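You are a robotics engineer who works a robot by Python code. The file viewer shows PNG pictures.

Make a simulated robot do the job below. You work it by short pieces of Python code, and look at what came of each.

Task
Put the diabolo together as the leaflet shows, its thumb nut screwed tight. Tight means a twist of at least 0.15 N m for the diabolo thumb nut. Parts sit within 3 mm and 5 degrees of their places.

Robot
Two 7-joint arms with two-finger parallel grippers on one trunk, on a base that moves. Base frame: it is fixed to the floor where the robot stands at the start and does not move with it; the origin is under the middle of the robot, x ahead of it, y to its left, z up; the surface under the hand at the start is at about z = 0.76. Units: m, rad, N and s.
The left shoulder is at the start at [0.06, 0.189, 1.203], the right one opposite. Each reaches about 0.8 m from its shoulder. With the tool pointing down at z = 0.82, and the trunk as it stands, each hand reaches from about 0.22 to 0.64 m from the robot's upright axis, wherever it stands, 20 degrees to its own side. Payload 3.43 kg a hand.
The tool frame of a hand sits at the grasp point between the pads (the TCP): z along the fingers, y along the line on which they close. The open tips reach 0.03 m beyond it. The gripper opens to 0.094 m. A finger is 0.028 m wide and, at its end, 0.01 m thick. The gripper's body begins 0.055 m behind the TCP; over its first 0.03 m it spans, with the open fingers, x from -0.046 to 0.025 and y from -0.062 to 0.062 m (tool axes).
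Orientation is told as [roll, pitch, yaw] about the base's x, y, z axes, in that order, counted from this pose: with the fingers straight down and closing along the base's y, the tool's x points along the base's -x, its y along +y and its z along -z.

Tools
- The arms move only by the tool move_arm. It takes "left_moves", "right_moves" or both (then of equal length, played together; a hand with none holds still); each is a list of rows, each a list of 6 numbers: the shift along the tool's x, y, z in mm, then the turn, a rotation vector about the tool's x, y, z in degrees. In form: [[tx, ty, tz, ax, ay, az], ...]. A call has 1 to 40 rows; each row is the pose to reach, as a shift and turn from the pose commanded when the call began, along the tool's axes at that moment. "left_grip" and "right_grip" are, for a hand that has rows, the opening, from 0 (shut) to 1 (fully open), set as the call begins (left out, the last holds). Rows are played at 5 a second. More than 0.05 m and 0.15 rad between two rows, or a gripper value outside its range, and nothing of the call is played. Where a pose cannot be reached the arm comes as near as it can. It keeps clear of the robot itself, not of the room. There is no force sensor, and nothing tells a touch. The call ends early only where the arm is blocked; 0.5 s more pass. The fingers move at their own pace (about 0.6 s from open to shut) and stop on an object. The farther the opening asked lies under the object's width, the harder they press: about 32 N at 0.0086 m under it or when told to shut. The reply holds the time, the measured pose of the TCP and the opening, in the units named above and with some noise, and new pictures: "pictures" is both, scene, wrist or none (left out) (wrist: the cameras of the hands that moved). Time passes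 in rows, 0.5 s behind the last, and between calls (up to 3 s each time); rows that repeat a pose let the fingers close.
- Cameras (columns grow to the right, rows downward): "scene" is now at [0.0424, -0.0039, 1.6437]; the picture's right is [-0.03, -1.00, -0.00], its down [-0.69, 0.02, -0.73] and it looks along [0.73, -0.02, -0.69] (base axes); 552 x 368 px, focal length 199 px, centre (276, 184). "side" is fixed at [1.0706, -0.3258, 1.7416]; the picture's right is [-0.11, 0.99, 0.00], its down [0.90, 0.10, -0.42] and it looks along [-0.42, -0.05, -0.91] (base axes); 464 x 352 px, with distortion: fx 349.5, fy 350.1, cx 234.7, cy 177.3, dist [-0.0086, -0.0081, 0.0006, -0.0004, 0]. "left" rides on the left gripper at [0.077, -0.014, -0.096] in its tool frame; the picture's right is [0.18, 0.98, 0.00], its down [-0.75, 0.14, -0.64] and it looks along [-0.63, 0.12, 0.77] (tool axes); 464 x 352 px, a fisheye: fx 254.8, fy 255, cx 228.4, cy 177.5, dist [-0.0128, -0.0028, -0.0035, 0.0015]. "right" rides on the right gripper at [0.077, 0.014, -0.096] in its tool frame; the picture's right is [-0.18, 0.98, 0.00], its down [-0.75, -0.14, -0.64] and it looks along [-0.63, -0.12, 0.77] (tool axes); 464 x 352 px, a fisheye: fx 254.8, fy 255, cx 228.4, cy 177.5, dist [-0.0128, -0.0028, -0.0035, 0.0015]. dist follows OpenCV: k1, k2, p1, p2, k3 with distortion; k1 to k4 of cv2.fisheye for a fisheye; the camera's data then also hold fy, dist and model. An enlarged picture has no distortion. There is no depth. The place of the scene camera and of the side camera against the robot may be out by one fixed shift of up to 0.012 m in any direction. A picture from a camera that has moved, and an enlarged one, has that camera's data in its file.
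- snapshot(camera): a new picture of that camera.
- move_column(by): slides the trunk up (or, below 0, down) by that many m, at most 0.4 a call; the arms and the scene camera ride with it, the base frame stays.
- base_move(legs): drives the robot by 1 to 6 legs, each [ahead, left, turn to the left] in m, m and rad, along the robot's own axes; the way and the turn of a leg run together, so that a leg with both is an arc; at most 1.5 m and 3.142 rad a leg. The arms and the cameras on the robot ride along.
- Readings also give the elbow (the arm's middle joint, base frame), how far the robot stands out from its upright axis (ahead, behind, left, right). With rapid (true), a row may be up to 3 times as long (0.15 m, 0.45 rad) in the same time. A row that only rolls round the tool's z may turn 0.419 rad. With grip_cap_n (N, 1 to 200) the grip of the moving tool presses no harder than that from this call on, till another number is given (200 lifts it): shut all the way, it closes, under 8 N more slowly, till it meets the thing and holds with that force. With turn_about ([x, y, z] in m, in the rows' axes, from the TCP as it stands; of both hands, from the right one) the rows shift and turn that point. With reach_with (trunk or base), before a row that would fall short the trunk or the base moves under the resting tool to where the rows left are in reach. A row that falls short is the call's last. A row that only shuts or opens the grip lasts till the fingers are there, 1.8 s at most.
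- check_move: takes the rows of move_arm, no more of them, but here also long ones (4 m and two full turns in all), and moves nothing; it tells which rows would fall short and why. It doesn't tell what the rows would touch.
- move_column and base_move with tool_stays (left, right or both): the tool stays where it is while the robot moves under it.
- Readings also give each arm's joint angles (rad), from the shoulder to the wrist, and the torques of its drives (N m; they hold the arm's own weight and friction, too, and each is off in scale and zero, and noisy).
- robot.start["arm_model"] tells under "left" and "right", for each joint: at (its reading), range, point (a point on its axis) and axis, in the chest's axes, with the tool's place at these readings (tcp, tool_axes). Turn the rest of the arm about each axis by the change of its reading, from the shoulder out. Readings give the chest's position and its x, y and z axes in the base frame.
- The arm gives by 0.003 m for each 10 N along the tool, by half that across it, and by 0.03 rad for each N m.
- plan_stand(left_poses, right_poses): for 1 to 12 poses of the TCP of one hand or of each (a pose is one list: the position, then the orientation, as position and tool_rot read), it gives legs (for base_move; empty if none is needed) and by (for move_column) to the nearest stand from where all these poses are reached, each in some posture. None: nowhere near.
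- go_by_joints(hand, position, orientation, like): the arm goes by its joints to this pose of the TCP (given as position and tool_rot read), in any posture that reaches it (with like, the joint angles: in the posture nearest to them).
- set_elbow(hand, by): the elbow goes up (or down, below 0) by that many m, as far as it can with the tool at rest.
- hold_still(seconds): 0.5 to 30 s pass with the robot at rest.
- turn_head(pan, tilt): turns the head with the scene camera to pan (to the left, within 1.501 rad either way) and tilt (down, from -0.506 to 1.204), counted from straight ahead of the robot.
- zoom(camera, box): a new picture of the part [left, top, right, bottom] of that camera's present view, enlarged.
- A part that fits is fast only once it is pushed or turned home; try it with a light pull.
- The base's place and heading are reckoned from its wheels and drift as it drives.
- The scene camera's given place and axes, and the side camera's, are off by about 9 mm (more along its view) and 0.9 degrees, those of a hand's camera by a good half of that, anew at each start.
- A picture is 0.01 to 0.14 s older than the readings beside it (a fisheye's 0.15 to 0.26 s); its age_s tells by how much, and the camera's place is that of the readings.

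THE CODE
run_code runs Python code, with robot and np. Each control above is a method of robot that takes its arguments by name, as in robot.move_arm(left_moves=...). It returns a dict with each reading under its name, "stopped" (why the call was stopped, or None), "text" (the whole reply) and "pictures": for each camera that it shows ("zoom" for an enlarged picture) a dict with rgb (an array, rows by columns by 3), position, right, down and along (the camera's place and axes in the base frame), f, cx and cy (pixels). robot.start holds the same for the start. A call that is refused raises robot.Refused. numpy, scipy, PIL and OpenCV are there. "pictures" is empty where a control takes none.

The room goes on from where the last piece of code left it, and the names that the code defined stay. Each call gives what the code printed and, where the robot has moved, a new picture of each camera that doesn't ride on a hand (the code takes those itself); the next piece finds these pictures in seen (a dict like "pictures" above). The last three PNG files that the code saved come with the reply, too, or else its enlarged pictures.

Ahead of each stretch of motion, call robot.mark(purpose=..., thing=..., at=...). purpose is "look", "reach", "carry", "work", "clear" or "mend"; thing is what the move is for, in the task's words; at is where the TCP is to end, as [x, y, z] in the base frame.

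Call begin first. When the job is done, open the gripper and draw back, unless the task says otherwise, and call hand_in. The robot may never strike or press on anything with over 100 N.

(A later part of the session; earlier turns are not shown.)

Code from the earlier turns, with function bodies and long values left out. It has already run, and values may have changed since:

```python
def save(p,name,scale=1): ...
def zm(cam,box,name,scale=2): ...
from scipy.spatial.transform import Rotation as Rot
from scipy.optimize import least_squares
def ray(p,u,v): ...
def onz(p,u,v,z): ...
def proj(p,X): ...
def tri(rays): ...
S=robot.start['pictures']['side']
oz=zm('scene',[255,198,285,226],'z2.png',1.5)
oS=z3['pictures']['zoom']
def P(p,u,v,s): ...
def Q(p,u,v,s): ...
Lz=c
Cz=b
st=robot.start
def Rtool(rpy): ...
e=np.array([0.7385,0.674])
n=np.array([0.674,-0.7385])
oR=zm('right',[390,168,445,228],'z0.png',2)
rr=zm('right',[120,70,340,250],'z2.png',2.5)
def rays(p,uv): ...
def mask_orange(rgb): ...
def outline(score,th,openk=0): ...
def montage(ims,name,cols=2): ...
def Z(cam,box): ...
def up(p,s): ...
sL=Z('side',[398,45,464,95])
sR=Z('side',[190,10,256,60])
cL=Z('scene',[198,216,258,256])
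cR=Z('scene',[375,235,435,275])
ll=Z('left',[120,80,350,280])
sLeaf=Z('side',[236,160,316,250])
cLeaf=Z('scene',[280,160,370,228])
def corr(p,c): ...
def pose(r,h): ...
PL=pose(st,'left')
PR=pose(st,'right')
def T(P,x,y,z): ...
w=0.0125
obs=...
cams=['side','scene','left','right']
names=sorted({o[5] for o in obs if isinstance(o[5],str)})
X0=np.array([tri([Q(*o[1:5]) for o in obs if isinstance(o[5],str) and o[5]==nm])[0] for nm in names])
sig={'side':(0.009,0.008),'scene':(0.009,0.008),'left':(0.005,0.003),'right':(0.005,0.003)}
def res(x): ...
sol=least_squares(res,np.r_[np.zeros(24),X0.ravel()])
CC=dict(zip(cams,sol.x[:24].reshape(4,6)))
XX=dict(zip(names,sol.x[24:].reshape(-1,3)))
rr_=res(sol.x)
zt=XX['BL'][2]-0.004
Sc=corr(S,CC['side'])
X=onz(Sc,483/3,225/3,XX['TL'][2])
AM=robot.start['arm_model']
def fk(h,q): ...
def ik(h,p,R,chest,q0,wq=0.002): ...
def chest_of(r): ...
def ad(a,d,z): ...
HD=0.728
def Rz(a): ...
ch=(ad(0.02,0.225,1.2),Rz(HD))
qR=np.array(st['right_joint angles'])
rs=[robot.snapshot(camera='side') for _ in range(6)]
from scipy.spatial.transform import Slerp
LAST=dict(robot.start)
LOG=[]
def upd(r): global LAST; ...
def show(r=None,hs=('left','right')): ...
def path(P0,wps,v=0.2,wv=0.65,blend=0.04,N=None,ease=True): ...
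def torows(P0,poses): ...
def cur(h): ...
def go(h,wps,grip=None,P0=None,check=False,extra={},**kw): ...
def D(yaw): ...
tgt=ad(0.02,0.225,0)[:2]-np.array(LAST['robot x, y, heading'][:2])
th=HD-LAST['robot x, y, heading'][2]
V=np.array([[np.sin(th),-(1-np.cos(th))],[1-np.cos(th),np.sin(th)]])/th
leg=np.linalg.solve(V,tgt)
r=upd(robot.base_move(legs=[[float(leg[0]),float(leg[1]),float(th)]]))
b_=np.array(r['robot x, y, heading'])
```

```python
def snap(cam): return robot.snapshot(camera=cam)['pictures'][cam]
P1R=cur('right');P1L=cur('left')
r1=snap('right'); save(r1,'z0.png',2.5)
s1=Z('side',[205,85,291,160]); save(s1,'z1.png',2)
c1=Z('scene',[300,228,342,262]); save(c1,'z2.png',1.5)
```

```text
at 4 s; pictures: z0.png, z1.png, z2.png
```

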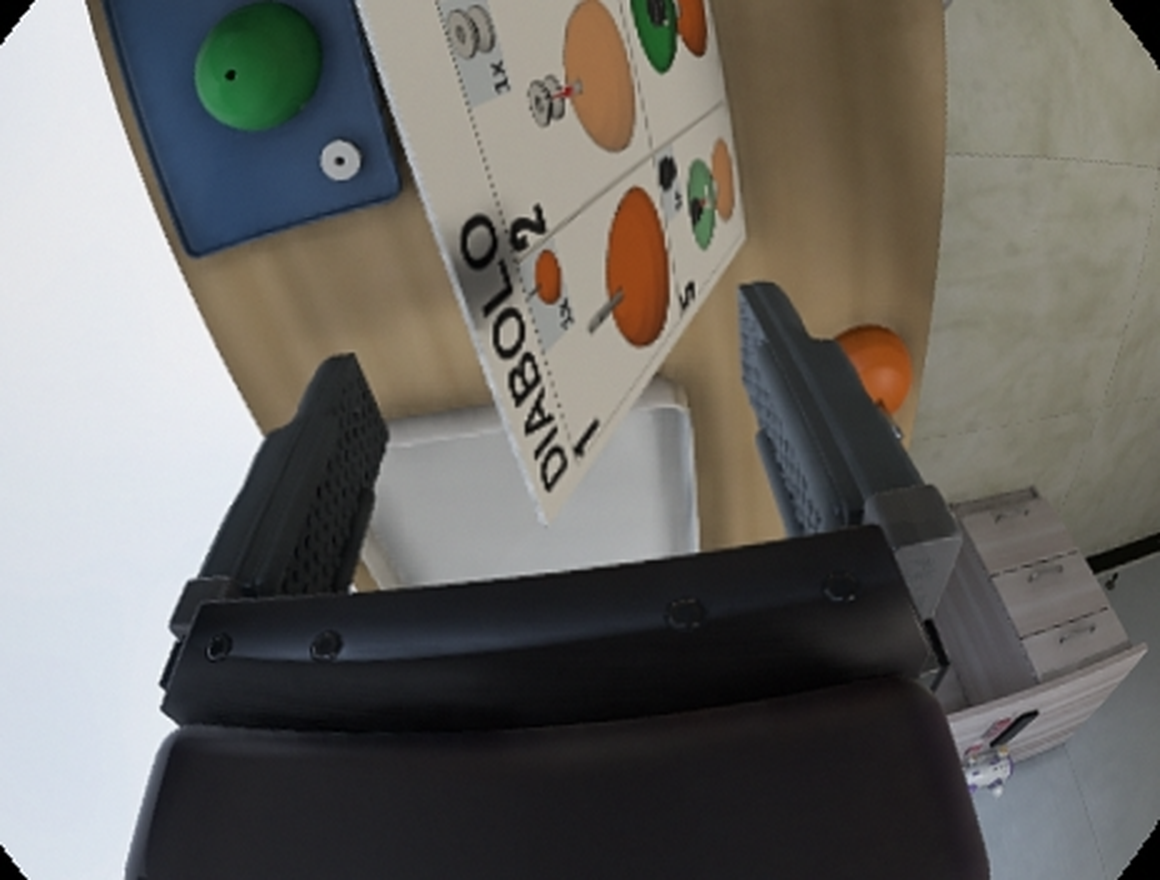

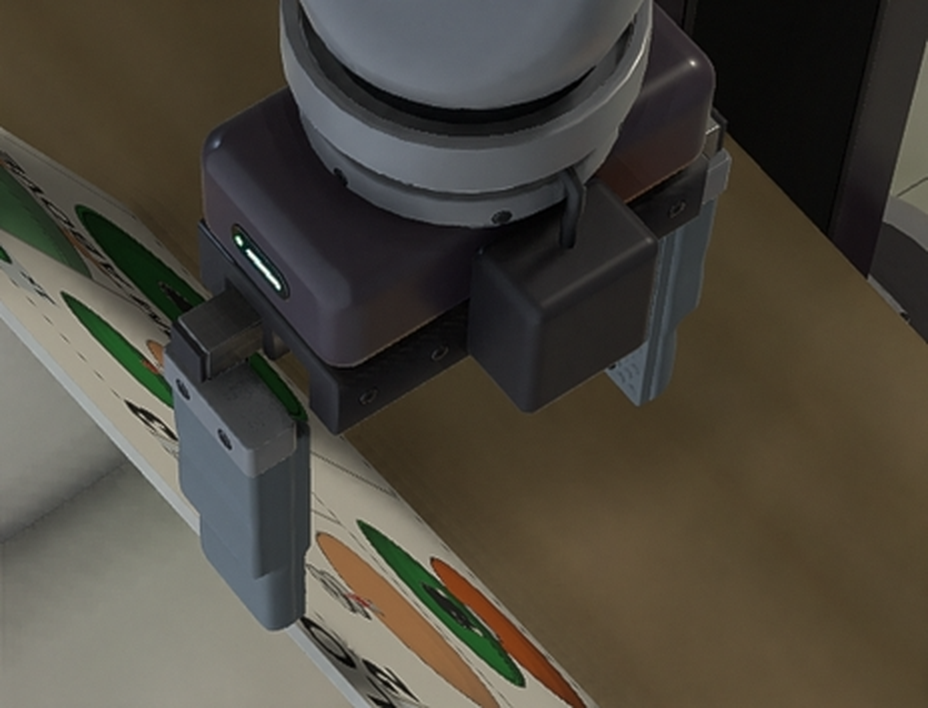

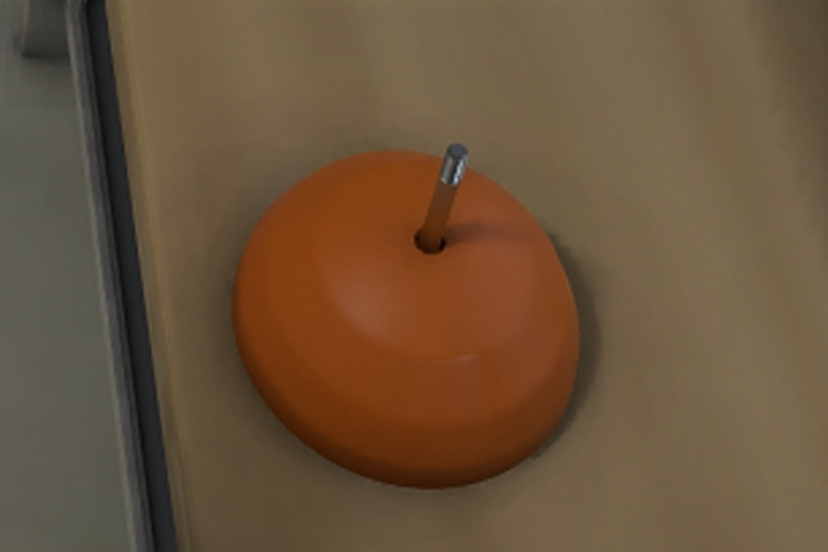

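```python
def ZP(cam,X,half=0.02,full=None,c=None):
    """zoom around world point X"""
    full=full or snap(cam); pc=corr(full,CC[cam] if c is None else c)
    u,v=proj(pc,X)[0]; dist=np.linalg.norm(X-pc['position']); H,W=full['rgb'].shape[:2]
    hp=max(half/dist*full['f'],W/12/1.0*0.5)
    hv=hp*(1 if full.get('model')=='fisheye' else H/W)
    u=np.clip(u,hp,W-hp);v=np.clip(v,hv,H-hv)
    return Z(cam,[u-hp,v-hv,u+hp,v+hv])
r1a=Z('right',[70,0,160,85]); r1b=Z('right',[195,170,245,220]); r1c=Z('right',[275,70,325,120]); r1d=Z('right',[335,140,385,190])
montage([up(p,1.5) for p in (r1a,r1b,r1c,r1d)],'z0.png')
sA_=Z('side',[110,150,174,198]); sB_=Z('side',[145,180,213,231]); 
sSp=Z('side',[141,158,173,182]); sN=Z('side',[110,161,142,185]); sW=Z('side',[179,205,211,229]); sG=Z('side',[148,184,180,208])
montage([up(p,1.5) for p in (sSp,sN,sW,sG)],'z1.png')
print(sSp['rgb'].shape,r1a['rgb'].shape)
```

```text
(354, 464, 3) (464, 464, 3)
at 4 s; pictures: z0.png, z1.png
```

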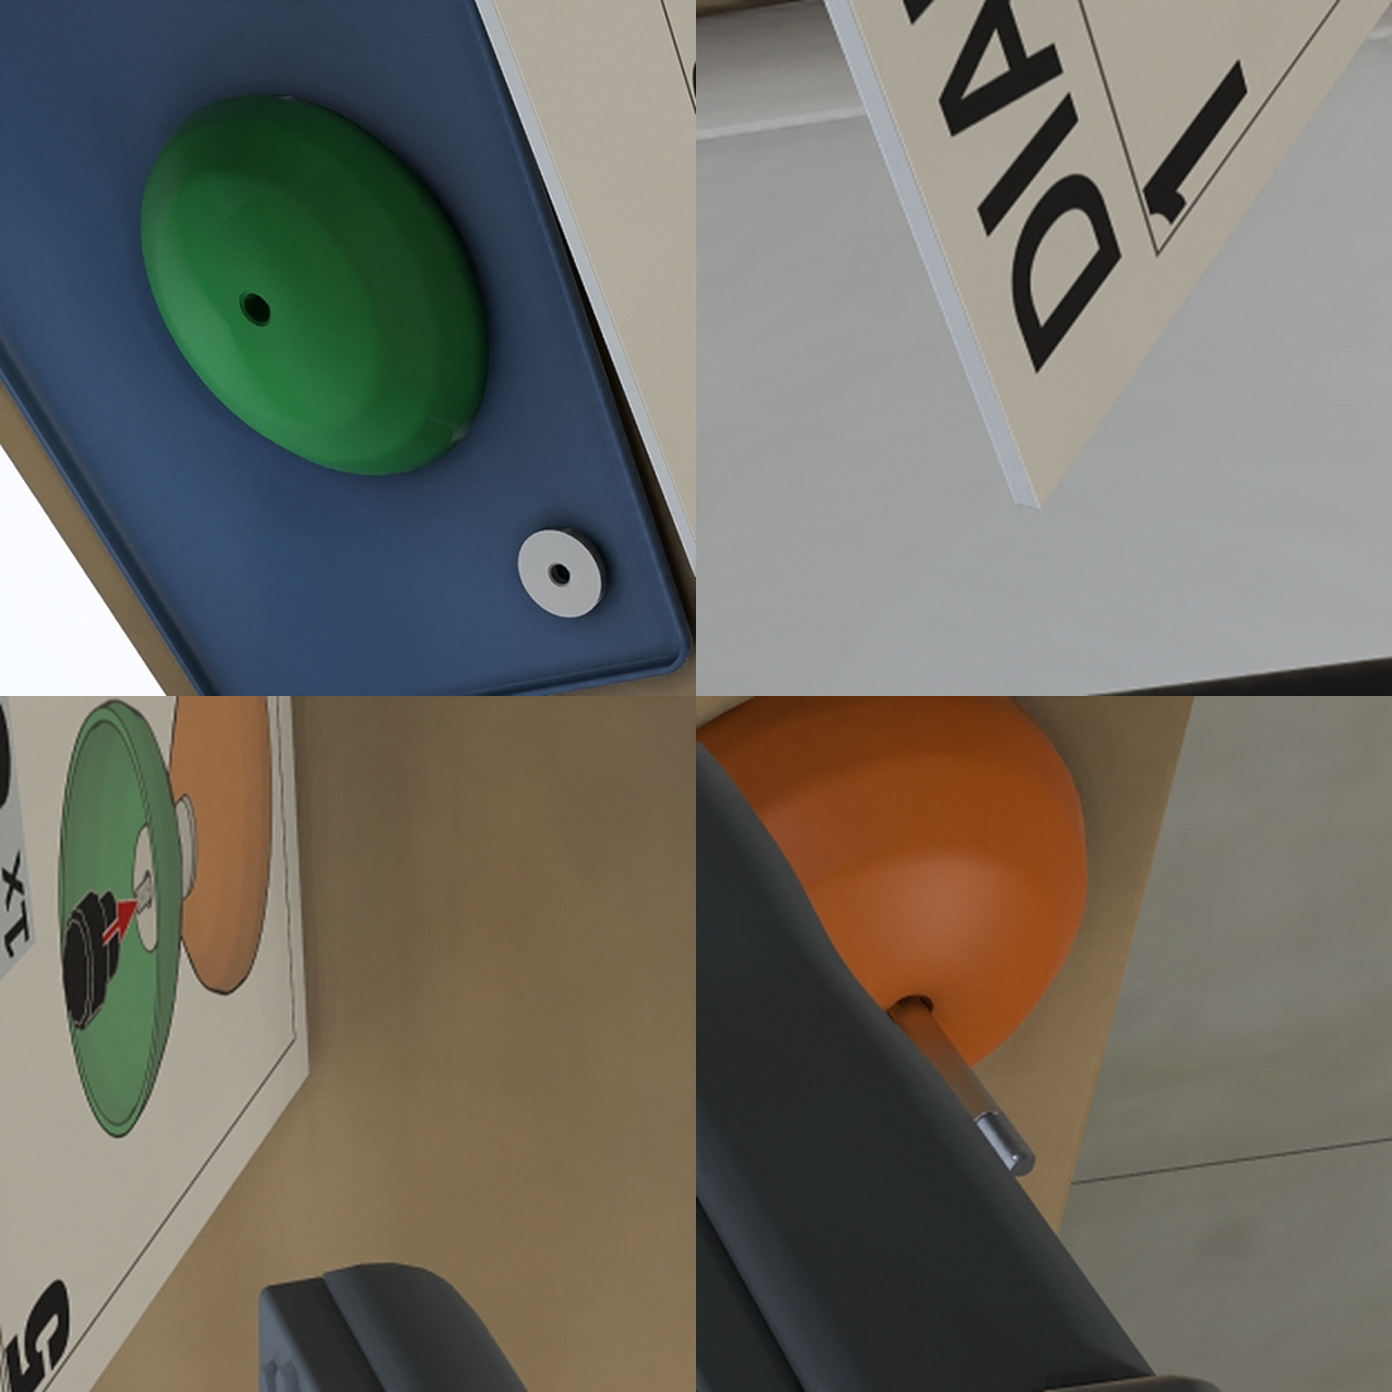

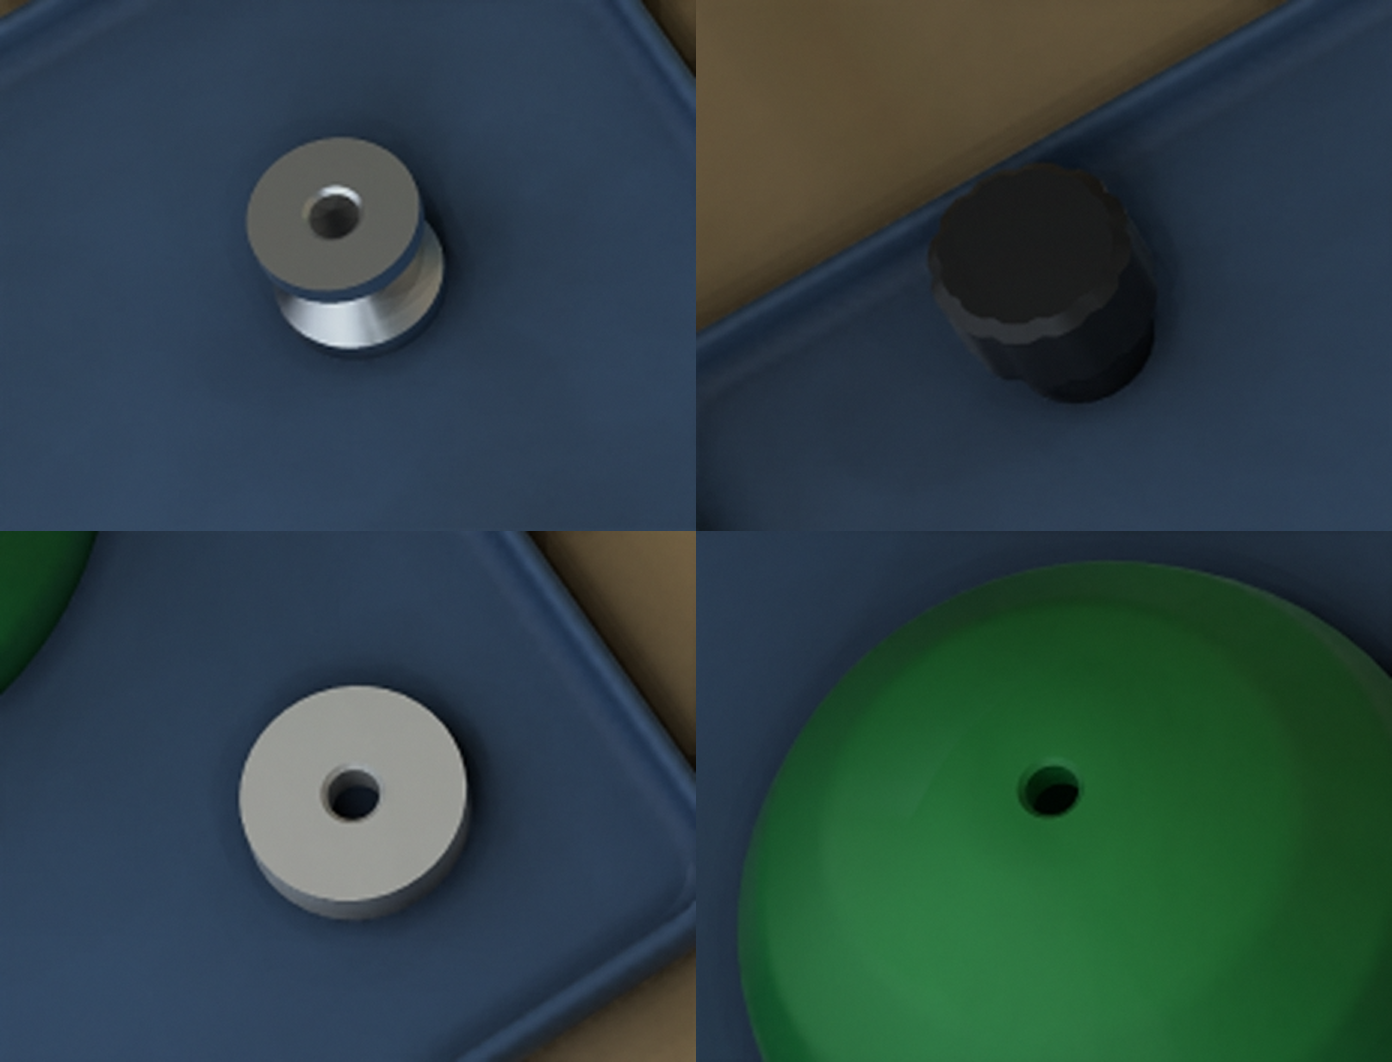

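```python
STOP={0:dict(left=PL,right=PR,ep=0),1:dict(left=P1L,right=P1R,ep=1)}
OBS=[]
def add(cam,pic,u,v,s,pt,stop,sg=None): OBS.append(dict(cam=cam,pic={k:x for k,x in pic.items() if k!='rgb'},u=u/s,v=v/s,pt=pt,stop=stop,sg=sg))
def FT(h,sx,sy,gap=0.094): return ('F',h,sx,sy,gap)
ft0=[FT('left',-1,-1),FT('left',-1,1),FT('left',1,1),FT('right',-1,-1),FT('right',-1,1),FT('left',1,1),FT('right',1,-1),FT('right',-1,-1),
 FT('right',1,-1),FT('right',-1,-1),FT('right',1,1),FT('right',-1,1),FT('left',1,-1),FT('left',1,1),FT('left',-1,1)]
for i,o in enumerate(obs):
    pt=ft0[i] if i<15 else o[5]
    if isinstance(pt,str) and pt[0]=='g': continue
    add(o[0],o[1],o[2],o[3],o[4],pt,0)
add('right',r1a,255,309,1.5,'green',1);add('right',r1a,560,573,1.5,'washer',1);add('right',r1b,1039-696,509,1.5,'TL',1);add('right',r1c,309,1073-696,1.5,'BL',1);add('right',r1d,1022-696,1165-696,1.5,'tip',1)
add('side',sSp,333,213,1.5,'spool',1);add('side',sN,1026-696,246,1.5,'nut',1);add('side',sW,353,793-531,1.5,'washer',1);add('side',sG,1050-696,791-531,1.5,'green',1)
add('scene',c1,457,150,1.5,'tip',1);add('scene',c1,430,241,1.5,'base',1)
add('side',s1,640,405,2,FT('right',-1,1),1)
PRI={'spool':0.787,'nut':0.80}
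def BA(verbose=True,extra=None):
    global CC,XX,FG,DP
    names=sorted({o['pt'] for o in OBS if isinstance(o['pt'],str)})
    keys=sorted({(o['cam'],o['stop']) for o in OBS if o['cam'] in('left','right')}|{(o['pt'][1],o['stop']) for o in OBS if not isinstance(o['pt'],str)})
    X0=[]
    for nm in names:
        os_=[o for o in OBS if o['pt']==nm]
        if nm in XX: X0.append(XX[nm])
        elif len(os_)>1: X0.append(tri([ray(corr(o['pic'],CC[o['cam']]),o['u'],o['v']) for o in os_])[0])
        else: o=os_[0]; X0.append(onz(corr(o['pic'],CC[o['cam']]),o['u'],o['v'],PRI.get(nm,0.8)))
    # rays in the camera's own frame
    for o in OBS:
        if 'dc' not in o:
            p=o['pic']; o['A']=np.array([p['right'],p['down'],p['along']]).T; o['dc']=np.linalg.solve(o['A'],ray(p,o['u'],o['v'])[1])
    nk=len(keys)
    def unpack(x): return dict(zip(cams,x[:24].reshape(4,6))),x[24:27],x[27:30],dict(zip(keys,x[30:30+6*nk].reshape(-1,6))),dict(zip(names,x[30+6*nk:].reshape(-1,3)))
    def res(x):
        cs,dr,fg,dp,Xs=unpack(x); r=[]; Rc={k:Rot.from_rotvec(v[:3]).as_matrix() for k,v in cs.items()}; Rd=Rz(dr[2]); td=np.r_[dr[:2],0]
        for o in OBS:
            cam=o['cam'];S_=STOP[o['stop']]; c=cs[cam]
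            og=o['pic']['position']+o['A']@c[3:]; d=o['A']@(Rc[cam]@o['dc'])
            if cam in('left','right'):
                k=dp[(cam,o['stop'])]; og=og+k[3:]+np.cross(k[:3],og-S_[cam][0]); d=d+np.cross(k[:3],d)
            if cam!='side' and S_['ep']==0: og=Rd@og+td; d=Rd@d
            pt=o['pt']
            if isinstance(pt,str): X=Xs[pt]
            else:
                h=pt[1]; k=dp[(h,o['stop'])]
                l=np.array([pt[2]*(0.0125+fg[0]),pt[3]*(pt[4]/2+fg[1]),0.03+fg[2]]) if pt[0]=='F' else np.array(pt[2])
                v=S_[h][1]@l; X=S_[h][0]+v+k[3:]+np.cross(k[:3],v)
                if S_['ep']==0: X=Rd@X+td
            sg=o['sg'] or (0.0002+0.0004*np.linalg.norm(X-og))
            r.append(np.cross(X-og,d)/sg)
        for c_ in cams: r+=[cs[c_][:3]/sig[c_][0],cs[c_][3:]/sig[c_][1]]
        r+=[dr/np.array([.004,.004,.006]),fg/np.array([.001,.001,.002])]
        for k in keys: r+=[dp[k][:3]/0.0015,dp[k][3:]/0.0005]
        r+=[np.array([(Xs['BL'][2]-Xs['BR'][2])/0.0005,(Xs['sA'][2]-Xs['BR'][2]+0.002)/0.002]),(Xs['tip']-Xs['base'])[:2]/0.0003]
        r+=[np.array([(Xs[k][2]-z)/0.02 for k,z in PRI.items() if k in Xs])]
        return np.concatenate(r)
    sol=least_squares(res,np.r_[np.concatenate([CC[k] for k in cams]),np.zeros(6+6*nk),np.ravel(X0)],x_scale=0.001)
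    CC,dr,FG,DP,XX=unpack(sol.x); rr_=res(sol.x)
    cov=np.linalg.inv(sol.jac.T@sol.jac); sd=np.sqrt(np.diag(cov))
    if verbose:
        print('cost',round(sol.cost,1),'drift',dr,'finger',FG)
        for i,k in enumerate(cams): print(k,CC[k],'+-',sd[6*i:6*i+6])
        for i,k in enumerate(names): v=XX[k];print(k,v,'ad',round(v[:2]@e,4),round(v[:2]@n,4),'+-',sd[30+6*nk+3*i:33+6*nk+3*i])
        print([(i,o['cam'],o['pt'],round(float(np.linalg.norm(rr_[3*i:3*i+3])),1)) for i,o in enumerate(OBS) if np.linalg.norm(rr_[3*i:3*i+3])>2])
import time; t0=time.time(); BA(); print(time.time()-t0)
```

```text
cost 51.3 drift [-0.     -0.0001  0.004 ] finger [0.0012 0.0005 0.0015]
side [0.0071 0.0065 0.006  0.0023 0.0103 0.0035] +- [0.0028 0.0023 0.0023 0.002  0.0025 0.0021]
scene [-0.0174  0.0034 -0.001   0.0071  0.0008  0.0088] +- [0.0025 0.0028 0.0015 0.0026 0.0022 0.0015]
left [-0.0002  0.0018  0.0062 -0.0004 -0.0052 -0.0065] +- [0.0034 0.0025 0.0025 0.0005 0.0011 0.0013]
right [ 0.0044  0.0056  0.0036  0.0017 -0.0028 -0.0075] +- [0.0024 0.0019 0.0016 0.0004 0.001  0.0012]
BL [ 0.6621 -0.1746  0.7628] ad 0.3713 0.5752 +- [0.0008 0.0007 0.0019]
BR [ 0.3636 -0.4686  0.7628] ad -0.0474 0.5911 +- [0.0014 0.0012 0.0019]
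TL [ 0.7672 -0.2809  1.022 ] ad 0.3772 0.7246 +- [0.0007 0.0006 0.0016]
base [0.6998 0.0029 0.8043] ad 0.5188 0.4696 +- [0.0007 0.0006 0.0019]
fa [ 0.4454 -0.4322  0.8176] ad 0.0377 0.6194 +- [0.0015 0.001  0.0024]
green [ 0.7175 -0.5599  0.8055] ad 0.1525 0.8971 +- [0.0011 0.0013 0.0026]
nut [ 0.6527 -0.6908  0.8   ] ad 0.0164 0.9501 +- [0.0093 0.008  0.02  ]
sA [ 0.4982 -0.6045  0.7616] ad -0.0395 0.7822 +- [0.0016 0.0013 0.0019]
spool [ 0.6222 -0.6053  0.787 ] ad 0.0515 0.8664 +- [0.0098 0.0061 0.02  ]
tip [0.6998 0.003  0.8522] ad 0.5188 0.4694 +- [0.0007 0.0006 0.0018]
tray [ 0.7995 -0.1434  0.7989] ad 0.4938 0.6447 +- [0.0009 0.0008 0.0021]
washer [ 0.7582 -0.4679  0.7654] ad 0.2446 0.8566 +- [0.0011 0.001  0.0026]
[(11, 'right', ('F', 'right', -1, 1, 0.094), 2.5), (30, 'side', 'tray', 2.6), (31, 'scene', 'tray', 2.8), (45, 'side', ('F', 'right', -1, 1, 0.094), 2.8)]
2.314906358718872
at 4 s; pictures: none, as the robot has not moved
```

```python
YW=0.724
wps=[(ad(0.10,0.85,1.10),D(YW)),(ad(0.0515,0.866,1.02),D(YW)),(ad(0.0515,0.866,0.885),D(YW))]
print(go('right',wps,check=True))
def clear_leaf(h='right',r=None):
    r=r or LAST; ch=chest_of(r); pts=fk(h,np.array(r[h+'_joint angles']))[2]@ch[1].T+ch[0]
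    A=XX['TL'];u_=(XX['BR']-XX['BL']);u_/=np.linalg.norm(u_); seg=np.r_[np.linspace(pts[3],pts[5],30),np.linspace(pts[5],cur(h)[0],20)]
    return np.min(np.linalg.norm(np.cross(seg-A,u_),axis=1))
robot.mark(purpose='reach',thing='spool',at=[0.622,-0.605,0.80])
go('right',wps,grip=0.55); show(hs=['right']); print(clear_leaf())
STOP[2]=dict(left=cur('left'),right=cur('right'),ep=1)
r2=snap('right'); save(r2,'z0.png',2.5)
s2=Z('side',[90,60,290,260]); save(s2,'z1.png',2)
```

```text
every row is in reach
t 8.4 stopped None base [0.165, -0.1499, 0.721] chest z 1.2028
  right [ 0.6218 -0.6055  0.885 ] ad [0.0511 0.8663] rot [0.003, 0.004, 0.724] w 0.0513 
     q [1.609, 0.85, 0.525, 1.225, -0.005, 0.543, -1.604] tq [-0.16, -23.09, -5.91, -2.2, 0.04, -0.15, -0.04]
0.12903939129577377
at 8 s; pictures: scene, side, z0.png, z1.png
```

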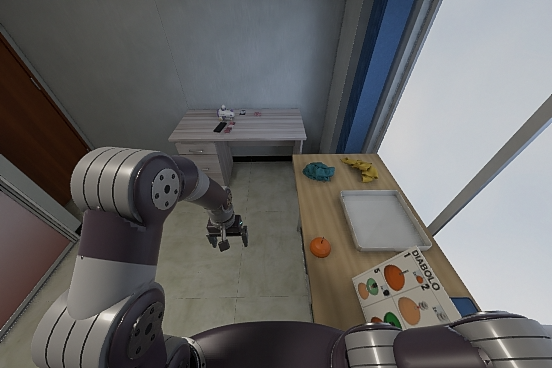

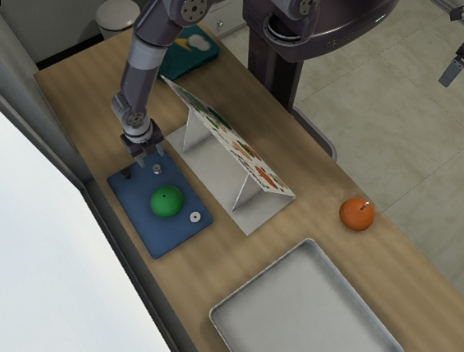

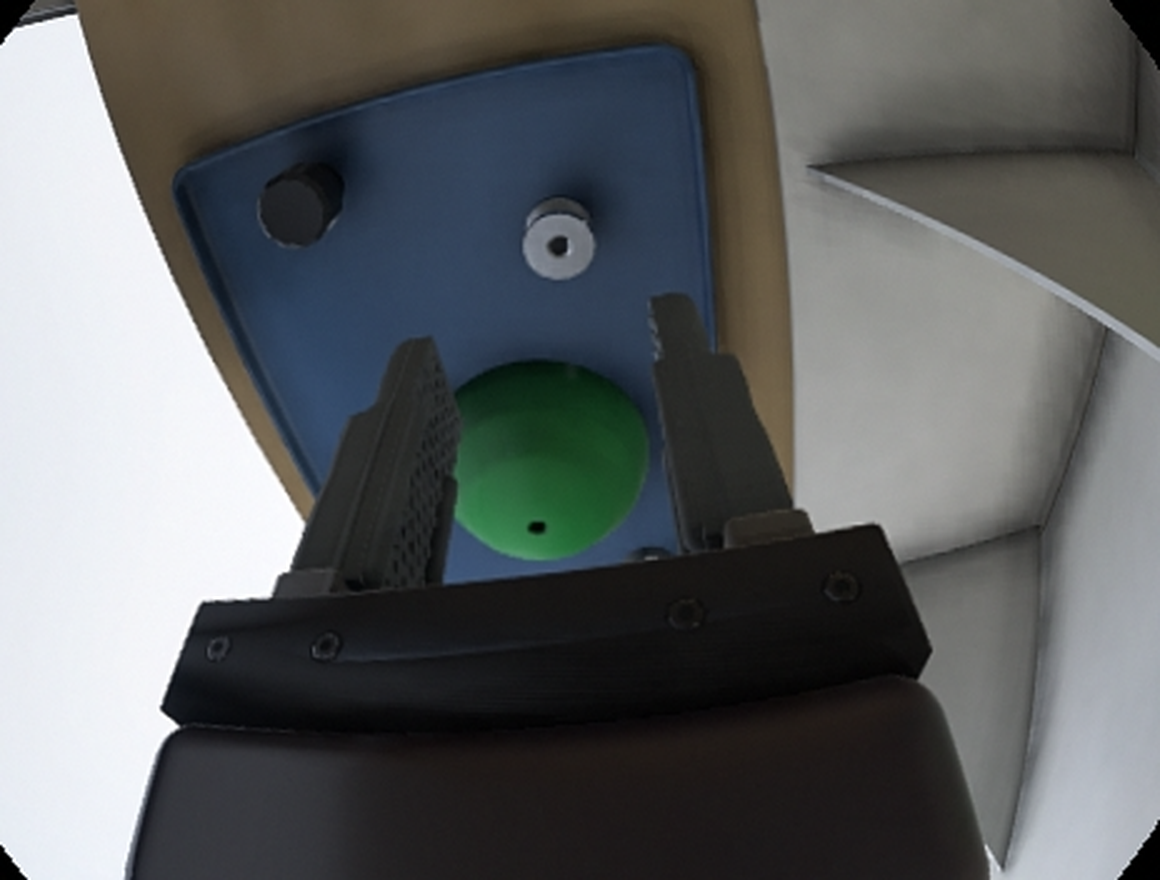

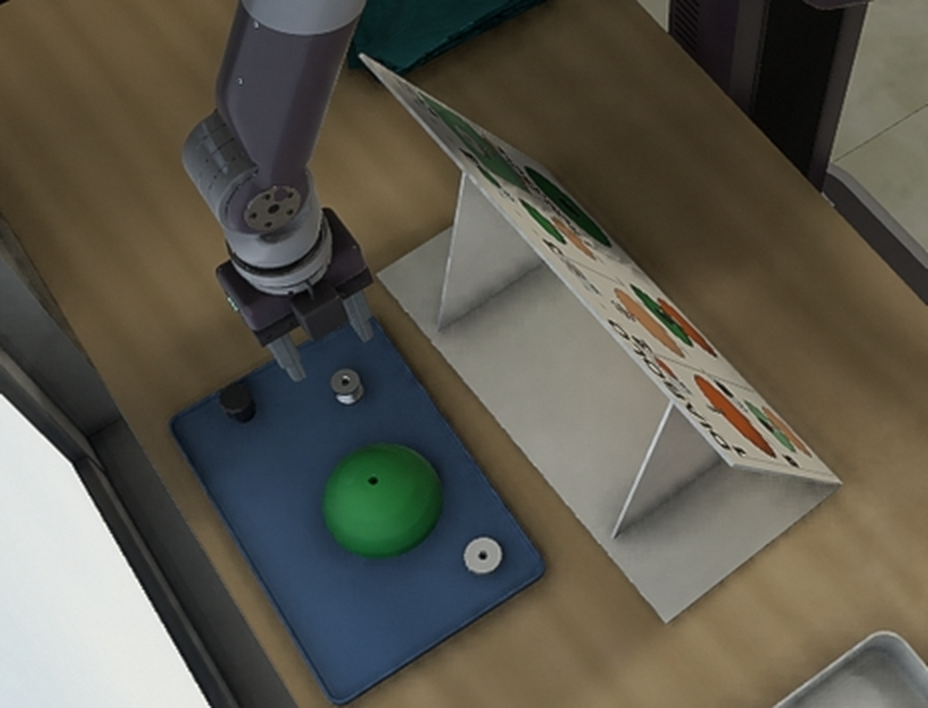

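```python
r2s=Z('right',[198,70,250,122]); r2n=Z('right',[95,57,147,109]); r2g=Z('right',[170,135,266,231]); r2c=Z('right',[300,42,352,94])
montage([up(p,1.5) for p in (r2s,r2n,r2g,r2c)],'z0.png')
s2f=Z('side',[128,135,176,171]); s2c=Z('side',[165,130,213,166]); 
montage([up(p,1.5) for p in (s2f,s2c)],'z1.png')
r2f=Z('right',[150,100,300,250]); save(r2f,'z2.png',2)
```

```text
at 8 s; pictures: z0.png, z1.png, z2.png
```

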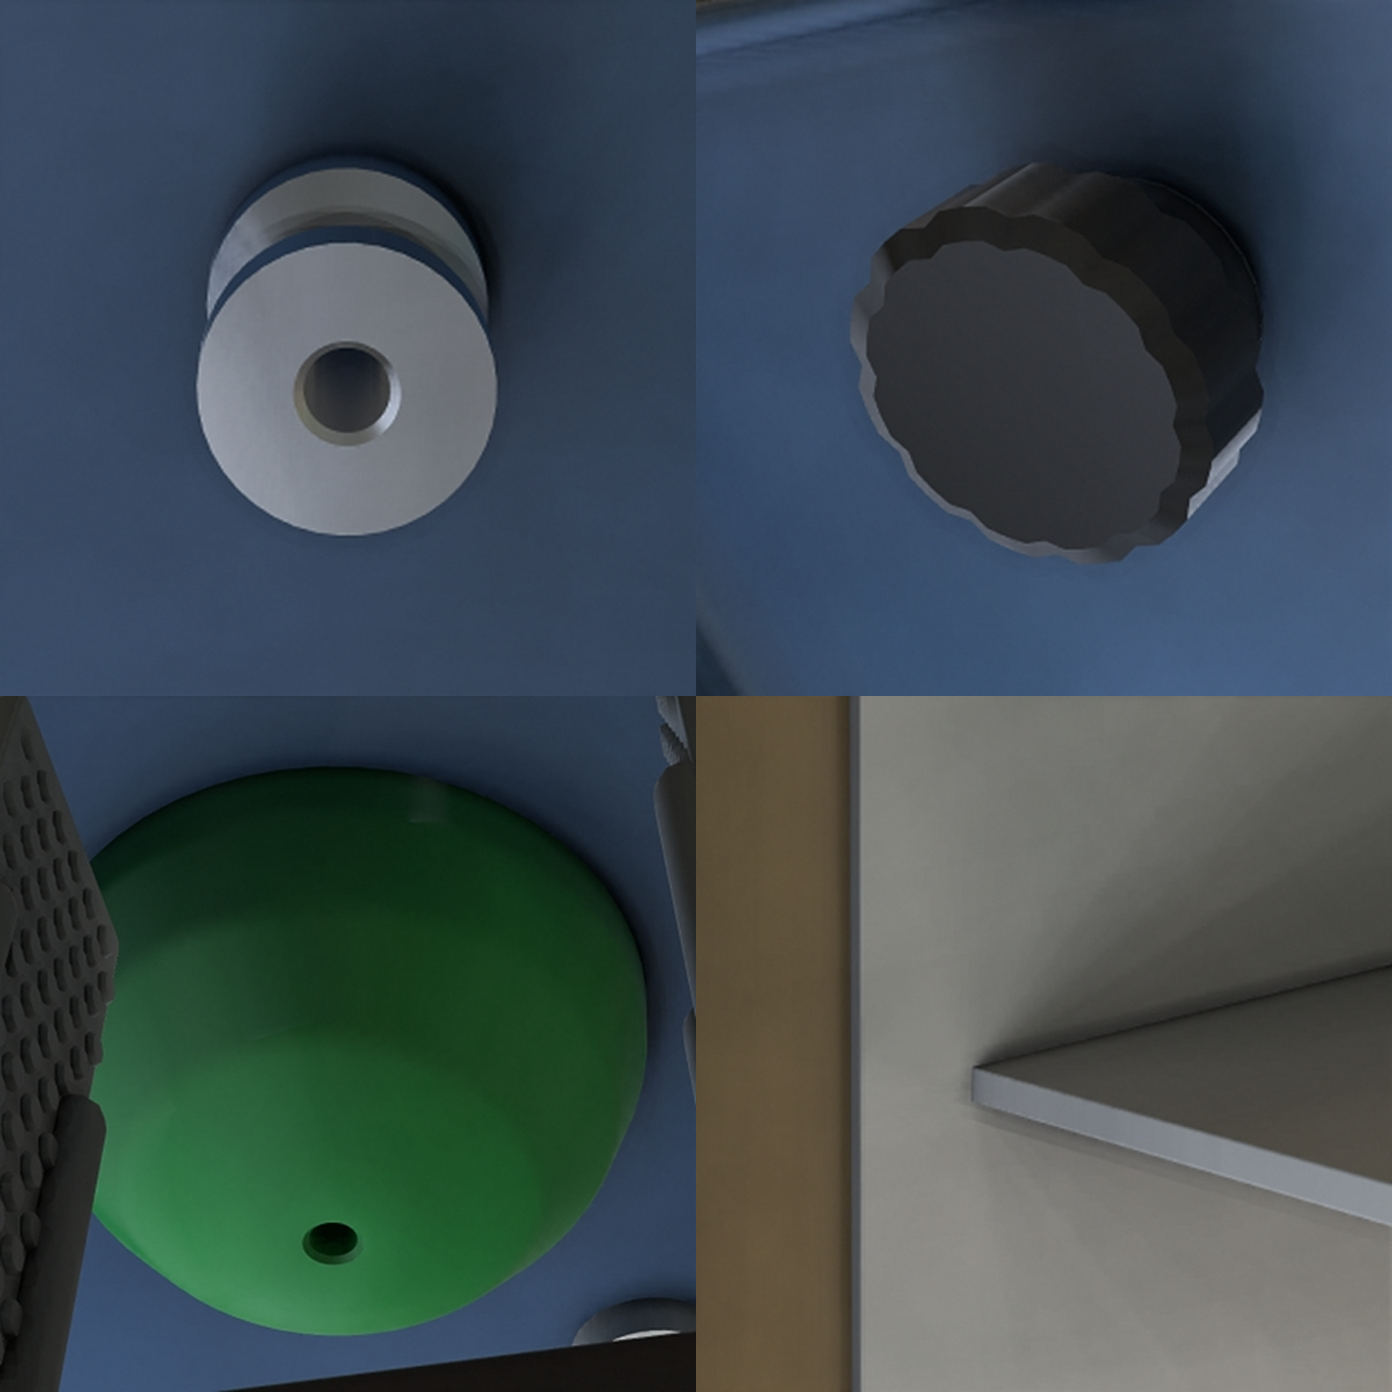

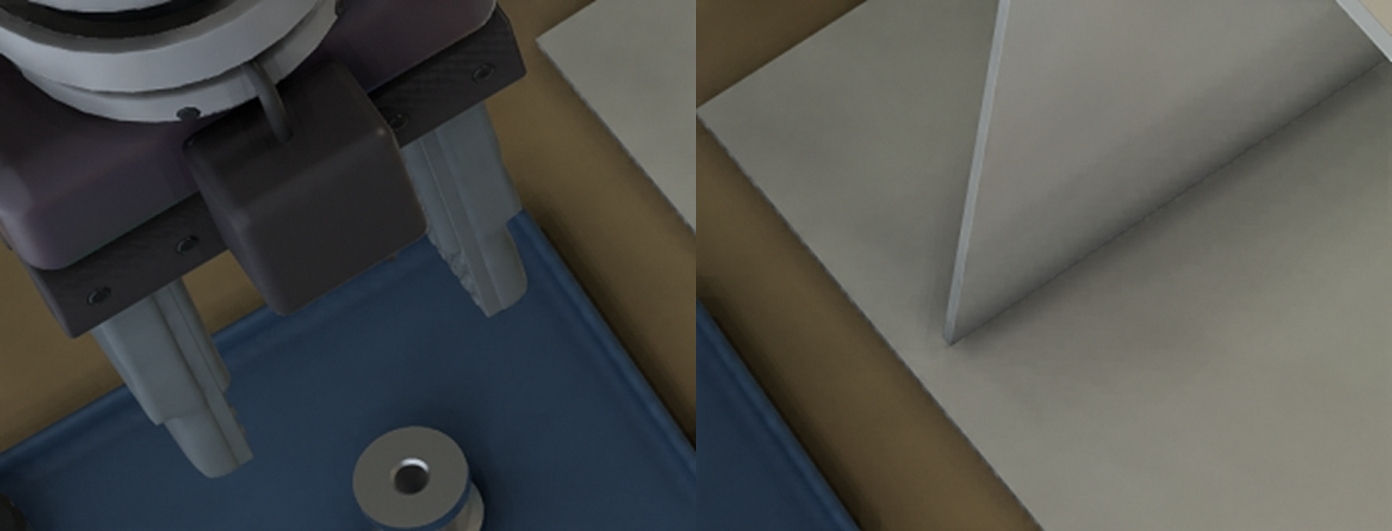

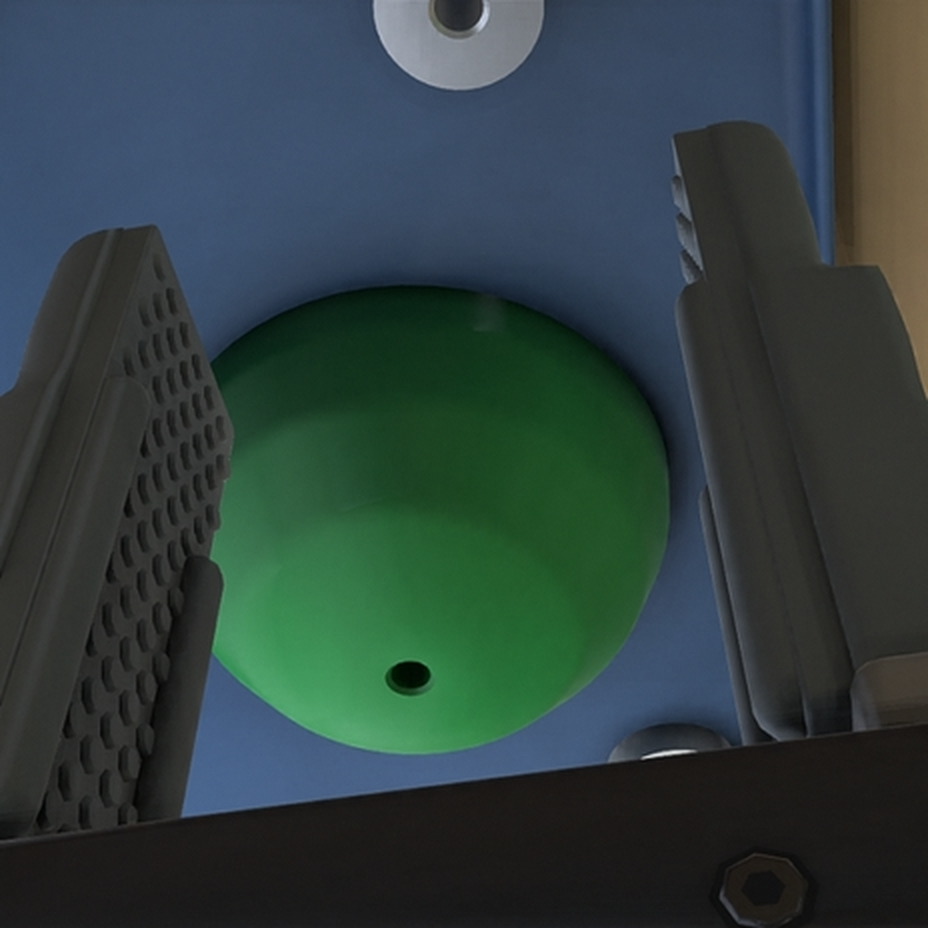

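```python
g2=LAST['right_gripper_width']
add('right',r2s,347.5,393,1.5,'spool',2);add('right',r2n,1023-696,398,1.5,'nut',2);add('right',r2g,333,1243-696,1.5,'green',2);add('right',r2c,973-696,1101-696,1.5,'strut',2)
add('side',s2c,951-696,345,1.5,'strut',2);add('side',s2f,538,40,1.5,'sA',2)
add('side',s2f,251,459,1.5,FT('right',-1,-1,g2),2);add('side',s2f,488,317,1.5,FT('right',-1,1,g2),2)
add('right',r2f,157,226,2,FT('right',1,-1,g2),2);add('right',r2f,672,135,2,FT('right',1,1,g2),2)
BA()
def cp(p,cam,stop=None):
    q=corr(p,CC[cam])
    if stop is not None and (cam,stop) in DP:
        k=DP[(cam,stop)]; Rk=Rot.from_rotvec(k[:3]).as_matrix(); p0=STOP[stop][cam][0]
        q['position']=p0+k[3:]+Rk@(q['position']-p0)
        for a in('right','down','along'): q[a]=Rk@q[a]
    return q
q=cp(r2s,'right',2); zs_=XX['spool'][2]
def oz_(q,u,v,s,z): return onz(q,u/s,v/s,z)
print('spool dia',np.linalg.norm(oz_(q,197,390,1.5,zs_)-oz_(q,497,390,1.5,zs_)),'chamfer',np.linalg.norm(oz_(q,294,393,1.5,zs_)-oz_(q,402,393,1.5,zs_)),'bore',np.linalg.norm(oz_(q,304,391,1.5,zs_)-oz_(q,391,391,1.5,zs_)))
for z in np.arange(zs_,zs_-0.03,-0.002): print(round(z-zs_,3),[round(np.linalg.norm((oz_(q,348,v,1.5,z)-XX['spool'])[:2]),4) for v in (243,226,168,156)])
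```

```text
cost 90.3 drift [0.0003 0.003  0.0002] finger [0.0011 0.0008 0.0017]
side [0.0079 0.0083 0.0106 0.0009 0.0096 0.0047] +- [0.0024 0.0017 0.0015 0.0017 0.0023 0.0017]
scene [-0.0158  0.006  -0.0017  0.005   0.0019  0.0086] +- [0.0024 0.0026 0.0014 0.0024 0.0021 0.0015]
left [-0.0004  0.0009  0.0045 -0.0002 -0.0052 -0.0072] +- [0.0034 0.0024 0.0025 0.0005 0.001  0.0012]
right [ 0.0015  0.0029  0.0033  0.0027 -0.0037 -0.0084] +- [0.0023 0.0017 0.0014 0.0003 0.001  0.0012]
BL [ 0.6622 -0.1748  0.7637] ad 0.3712 0.5755 +- [0.0007 0.0006 0.0018]
BR [ 0.3619 -0.467   0.7637] ad -0.0475 0.5888 +- [0.001  0.0008 0.0018]
TL [ 0.7665 -0.2811  1.023 ] ad 0.3766 0.7242 +- [0.0006 0.0005 0.0016]
base [0.7002 0.0026 0.8048] ad 0.5189 0.47 +- [0.0007 0.0006 0.0018]
fa [ 0.4436 -0.4308  0.8189] ad 0.0372 0.6171 +- [0.0013 0.0007 0.0023]
green [ 0.7166 -0.5584  0.8108] ad 0.1529 0.8954 +- [0.0006 0.0006 0.0016]
nut [ 0.6461 -0.6937  0.7929] ad 0.0096 0.9478 +- [0.0007 0.0007 0.0018]
sA [ 0.4961 -0.6038  0.7627] ad -0.0406 0.7803 +- [0.001  0.0007 0.0018]
spool [ 0.6183 -0.6059  0.7844] ad 0.0482 0.8642 +- [0.0006 0.0006 0.0018]
strut [ 0.5498 -0.5393  0.7612] ad 0.0425 0.7688 +- [0.0006 0.0007 0.0018]
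tip [0.7001 0.0028 0.8527] ad 0.5189 0.4698 +- [0.0007 0.0006 0.0017]
tray [ 0.7992 -0.1442  0.8   ] ad 0.4931 0.6451 +- [0.0008 0.0007 0.002 ]
washer [ 0.7574 -0.4676  0.7695] ad 0.2442 0.8558 +- [0.0007 0.0007 0.002 ]
[(8, 'right', ('F', 'right', 1, -1, 0.094), 3.0), (9, 'right', ('F', 'right', -1, -1, 0.094), 3.0), (10, 'right', ('F', 'right', 1, 1, 0.094), 3.6), (30, 'side', 'tray', 2.6), (31, 'scene', 'tray', 2.9), (45, 'side', ('F', 'right', -1, 1, 0.094), 3.7), (52, 'side', ('F', 'right', -1, -1, 0.0513), 2.1), (54, 'right', ('F', 'right', 1, -1, 0.0513), 4.5), (55, 'right', ('F', 'right', 1, 1, 0.0513), 3.6)]
spool dia 0.0240269843125126 chamfer 0.008656304314530018 bore 0.006969600886142502
0.0 [np.float64(0.0119), np.float64(0.0132), np.float64(0.0175), np.float64(0.0184)]
-0.002 [np.float64(0.0112), np.float64(0.0125), np.float64(0.0169), np.float64(0.0178)]
-0.004 [np.float64(0.0105), np.float64(0.0118), np.float64(0.0163), np.float64(0.0172)]
-0.006 [np.float64(0.0098), np.float64(0.0112), np.float64(0.0156), np.float64(0.0165)]
-0.008 [np.float64(0.0092), np.float64(0.0105), np.float64(0.015), np.float64(0.0159)]
-0.01 [np.float64(0.0085), np.float64(0.0098), np.float64(0.0144), np.float64(0.0153)]
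-0.012 [np.float64(0.0078), np.float64(0.0092), np.float64(0.0137), np.float64(0.0147)]
-0.014 [np.float64(0.0071), np.float64(0.0085), np.float64(0.0131), np.float64(0.0141)]
-0.016 [np.float64(0.0064), np.float64(0.0078), np.float64(0.0125), np.float64(0.0134)]
-0.018 [np.float64(0.0057), np.float64(0.0071), np.float64(0.0119), np.float64(0.0128)]
-0.02 [np.float64(0.005), np.float64(0.0065), np.float64(0.0112), np.float64(0.0122)]
-0.022 [np.float64(0.0044), np.float64(0.0058), np.float64(0.0106), np.float64(0.0116)]
-0.024 [np.float64(0.0037), np.float64(0.0051), np.float64(0.01), np.float64(0.011)]
-0.026 [np.float64(0.003), np.float64(0.0045), np.float64(0.0093), np.float64(0.0103)]
-0.028 [np.float64(0.0023), np.float64(0.0038), np.float64(0.0087), np.float64(0.0097)]
-0.03 [np.float64(0.0016), np.float64(0.0031), np.float64(0.0081), np.float64(0.0091)]
at 8 s; pictures: none, as the robot has not moved
```

```python
sp=XX['spool'].copy()
tg=np.array([sp[0],sp[1],0.7965])
robot.mark(purpose='reach',thing='spool',at=list(map(float,tg)))
go('right',[(tg,D(YW))],v=0.12); show(hs=['right'])
STOP[3]=dict(left=cur('left'),right=cur('right'),ep=1); g3=LAST['right_gripper_width']
r3f=Z('right',[150,100,300,250]); save(r3f,'z0.png',2)
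s3f=Z('side',[131,150,179,186]); save(s3f,'z1.png',2)
```

```text
t 10.0 stopped None base [0.165, -0.1499, 0.721] chest z 1.2028
  right [ 0.619  -0.6068  0.7964] ad [0.0481 0.8653] rot [0.001, -0.004, 0.725] w 0.0513 
     q [1.618, 1.108, 0.518, 1.058, 0.014, 0.456, -1.63] tq [0.08, -24.41, -5.41, -1.8, 0.01, -0.13, -0.07]
at 10 s; pictures: scene, side, z0.png, z1.png
```

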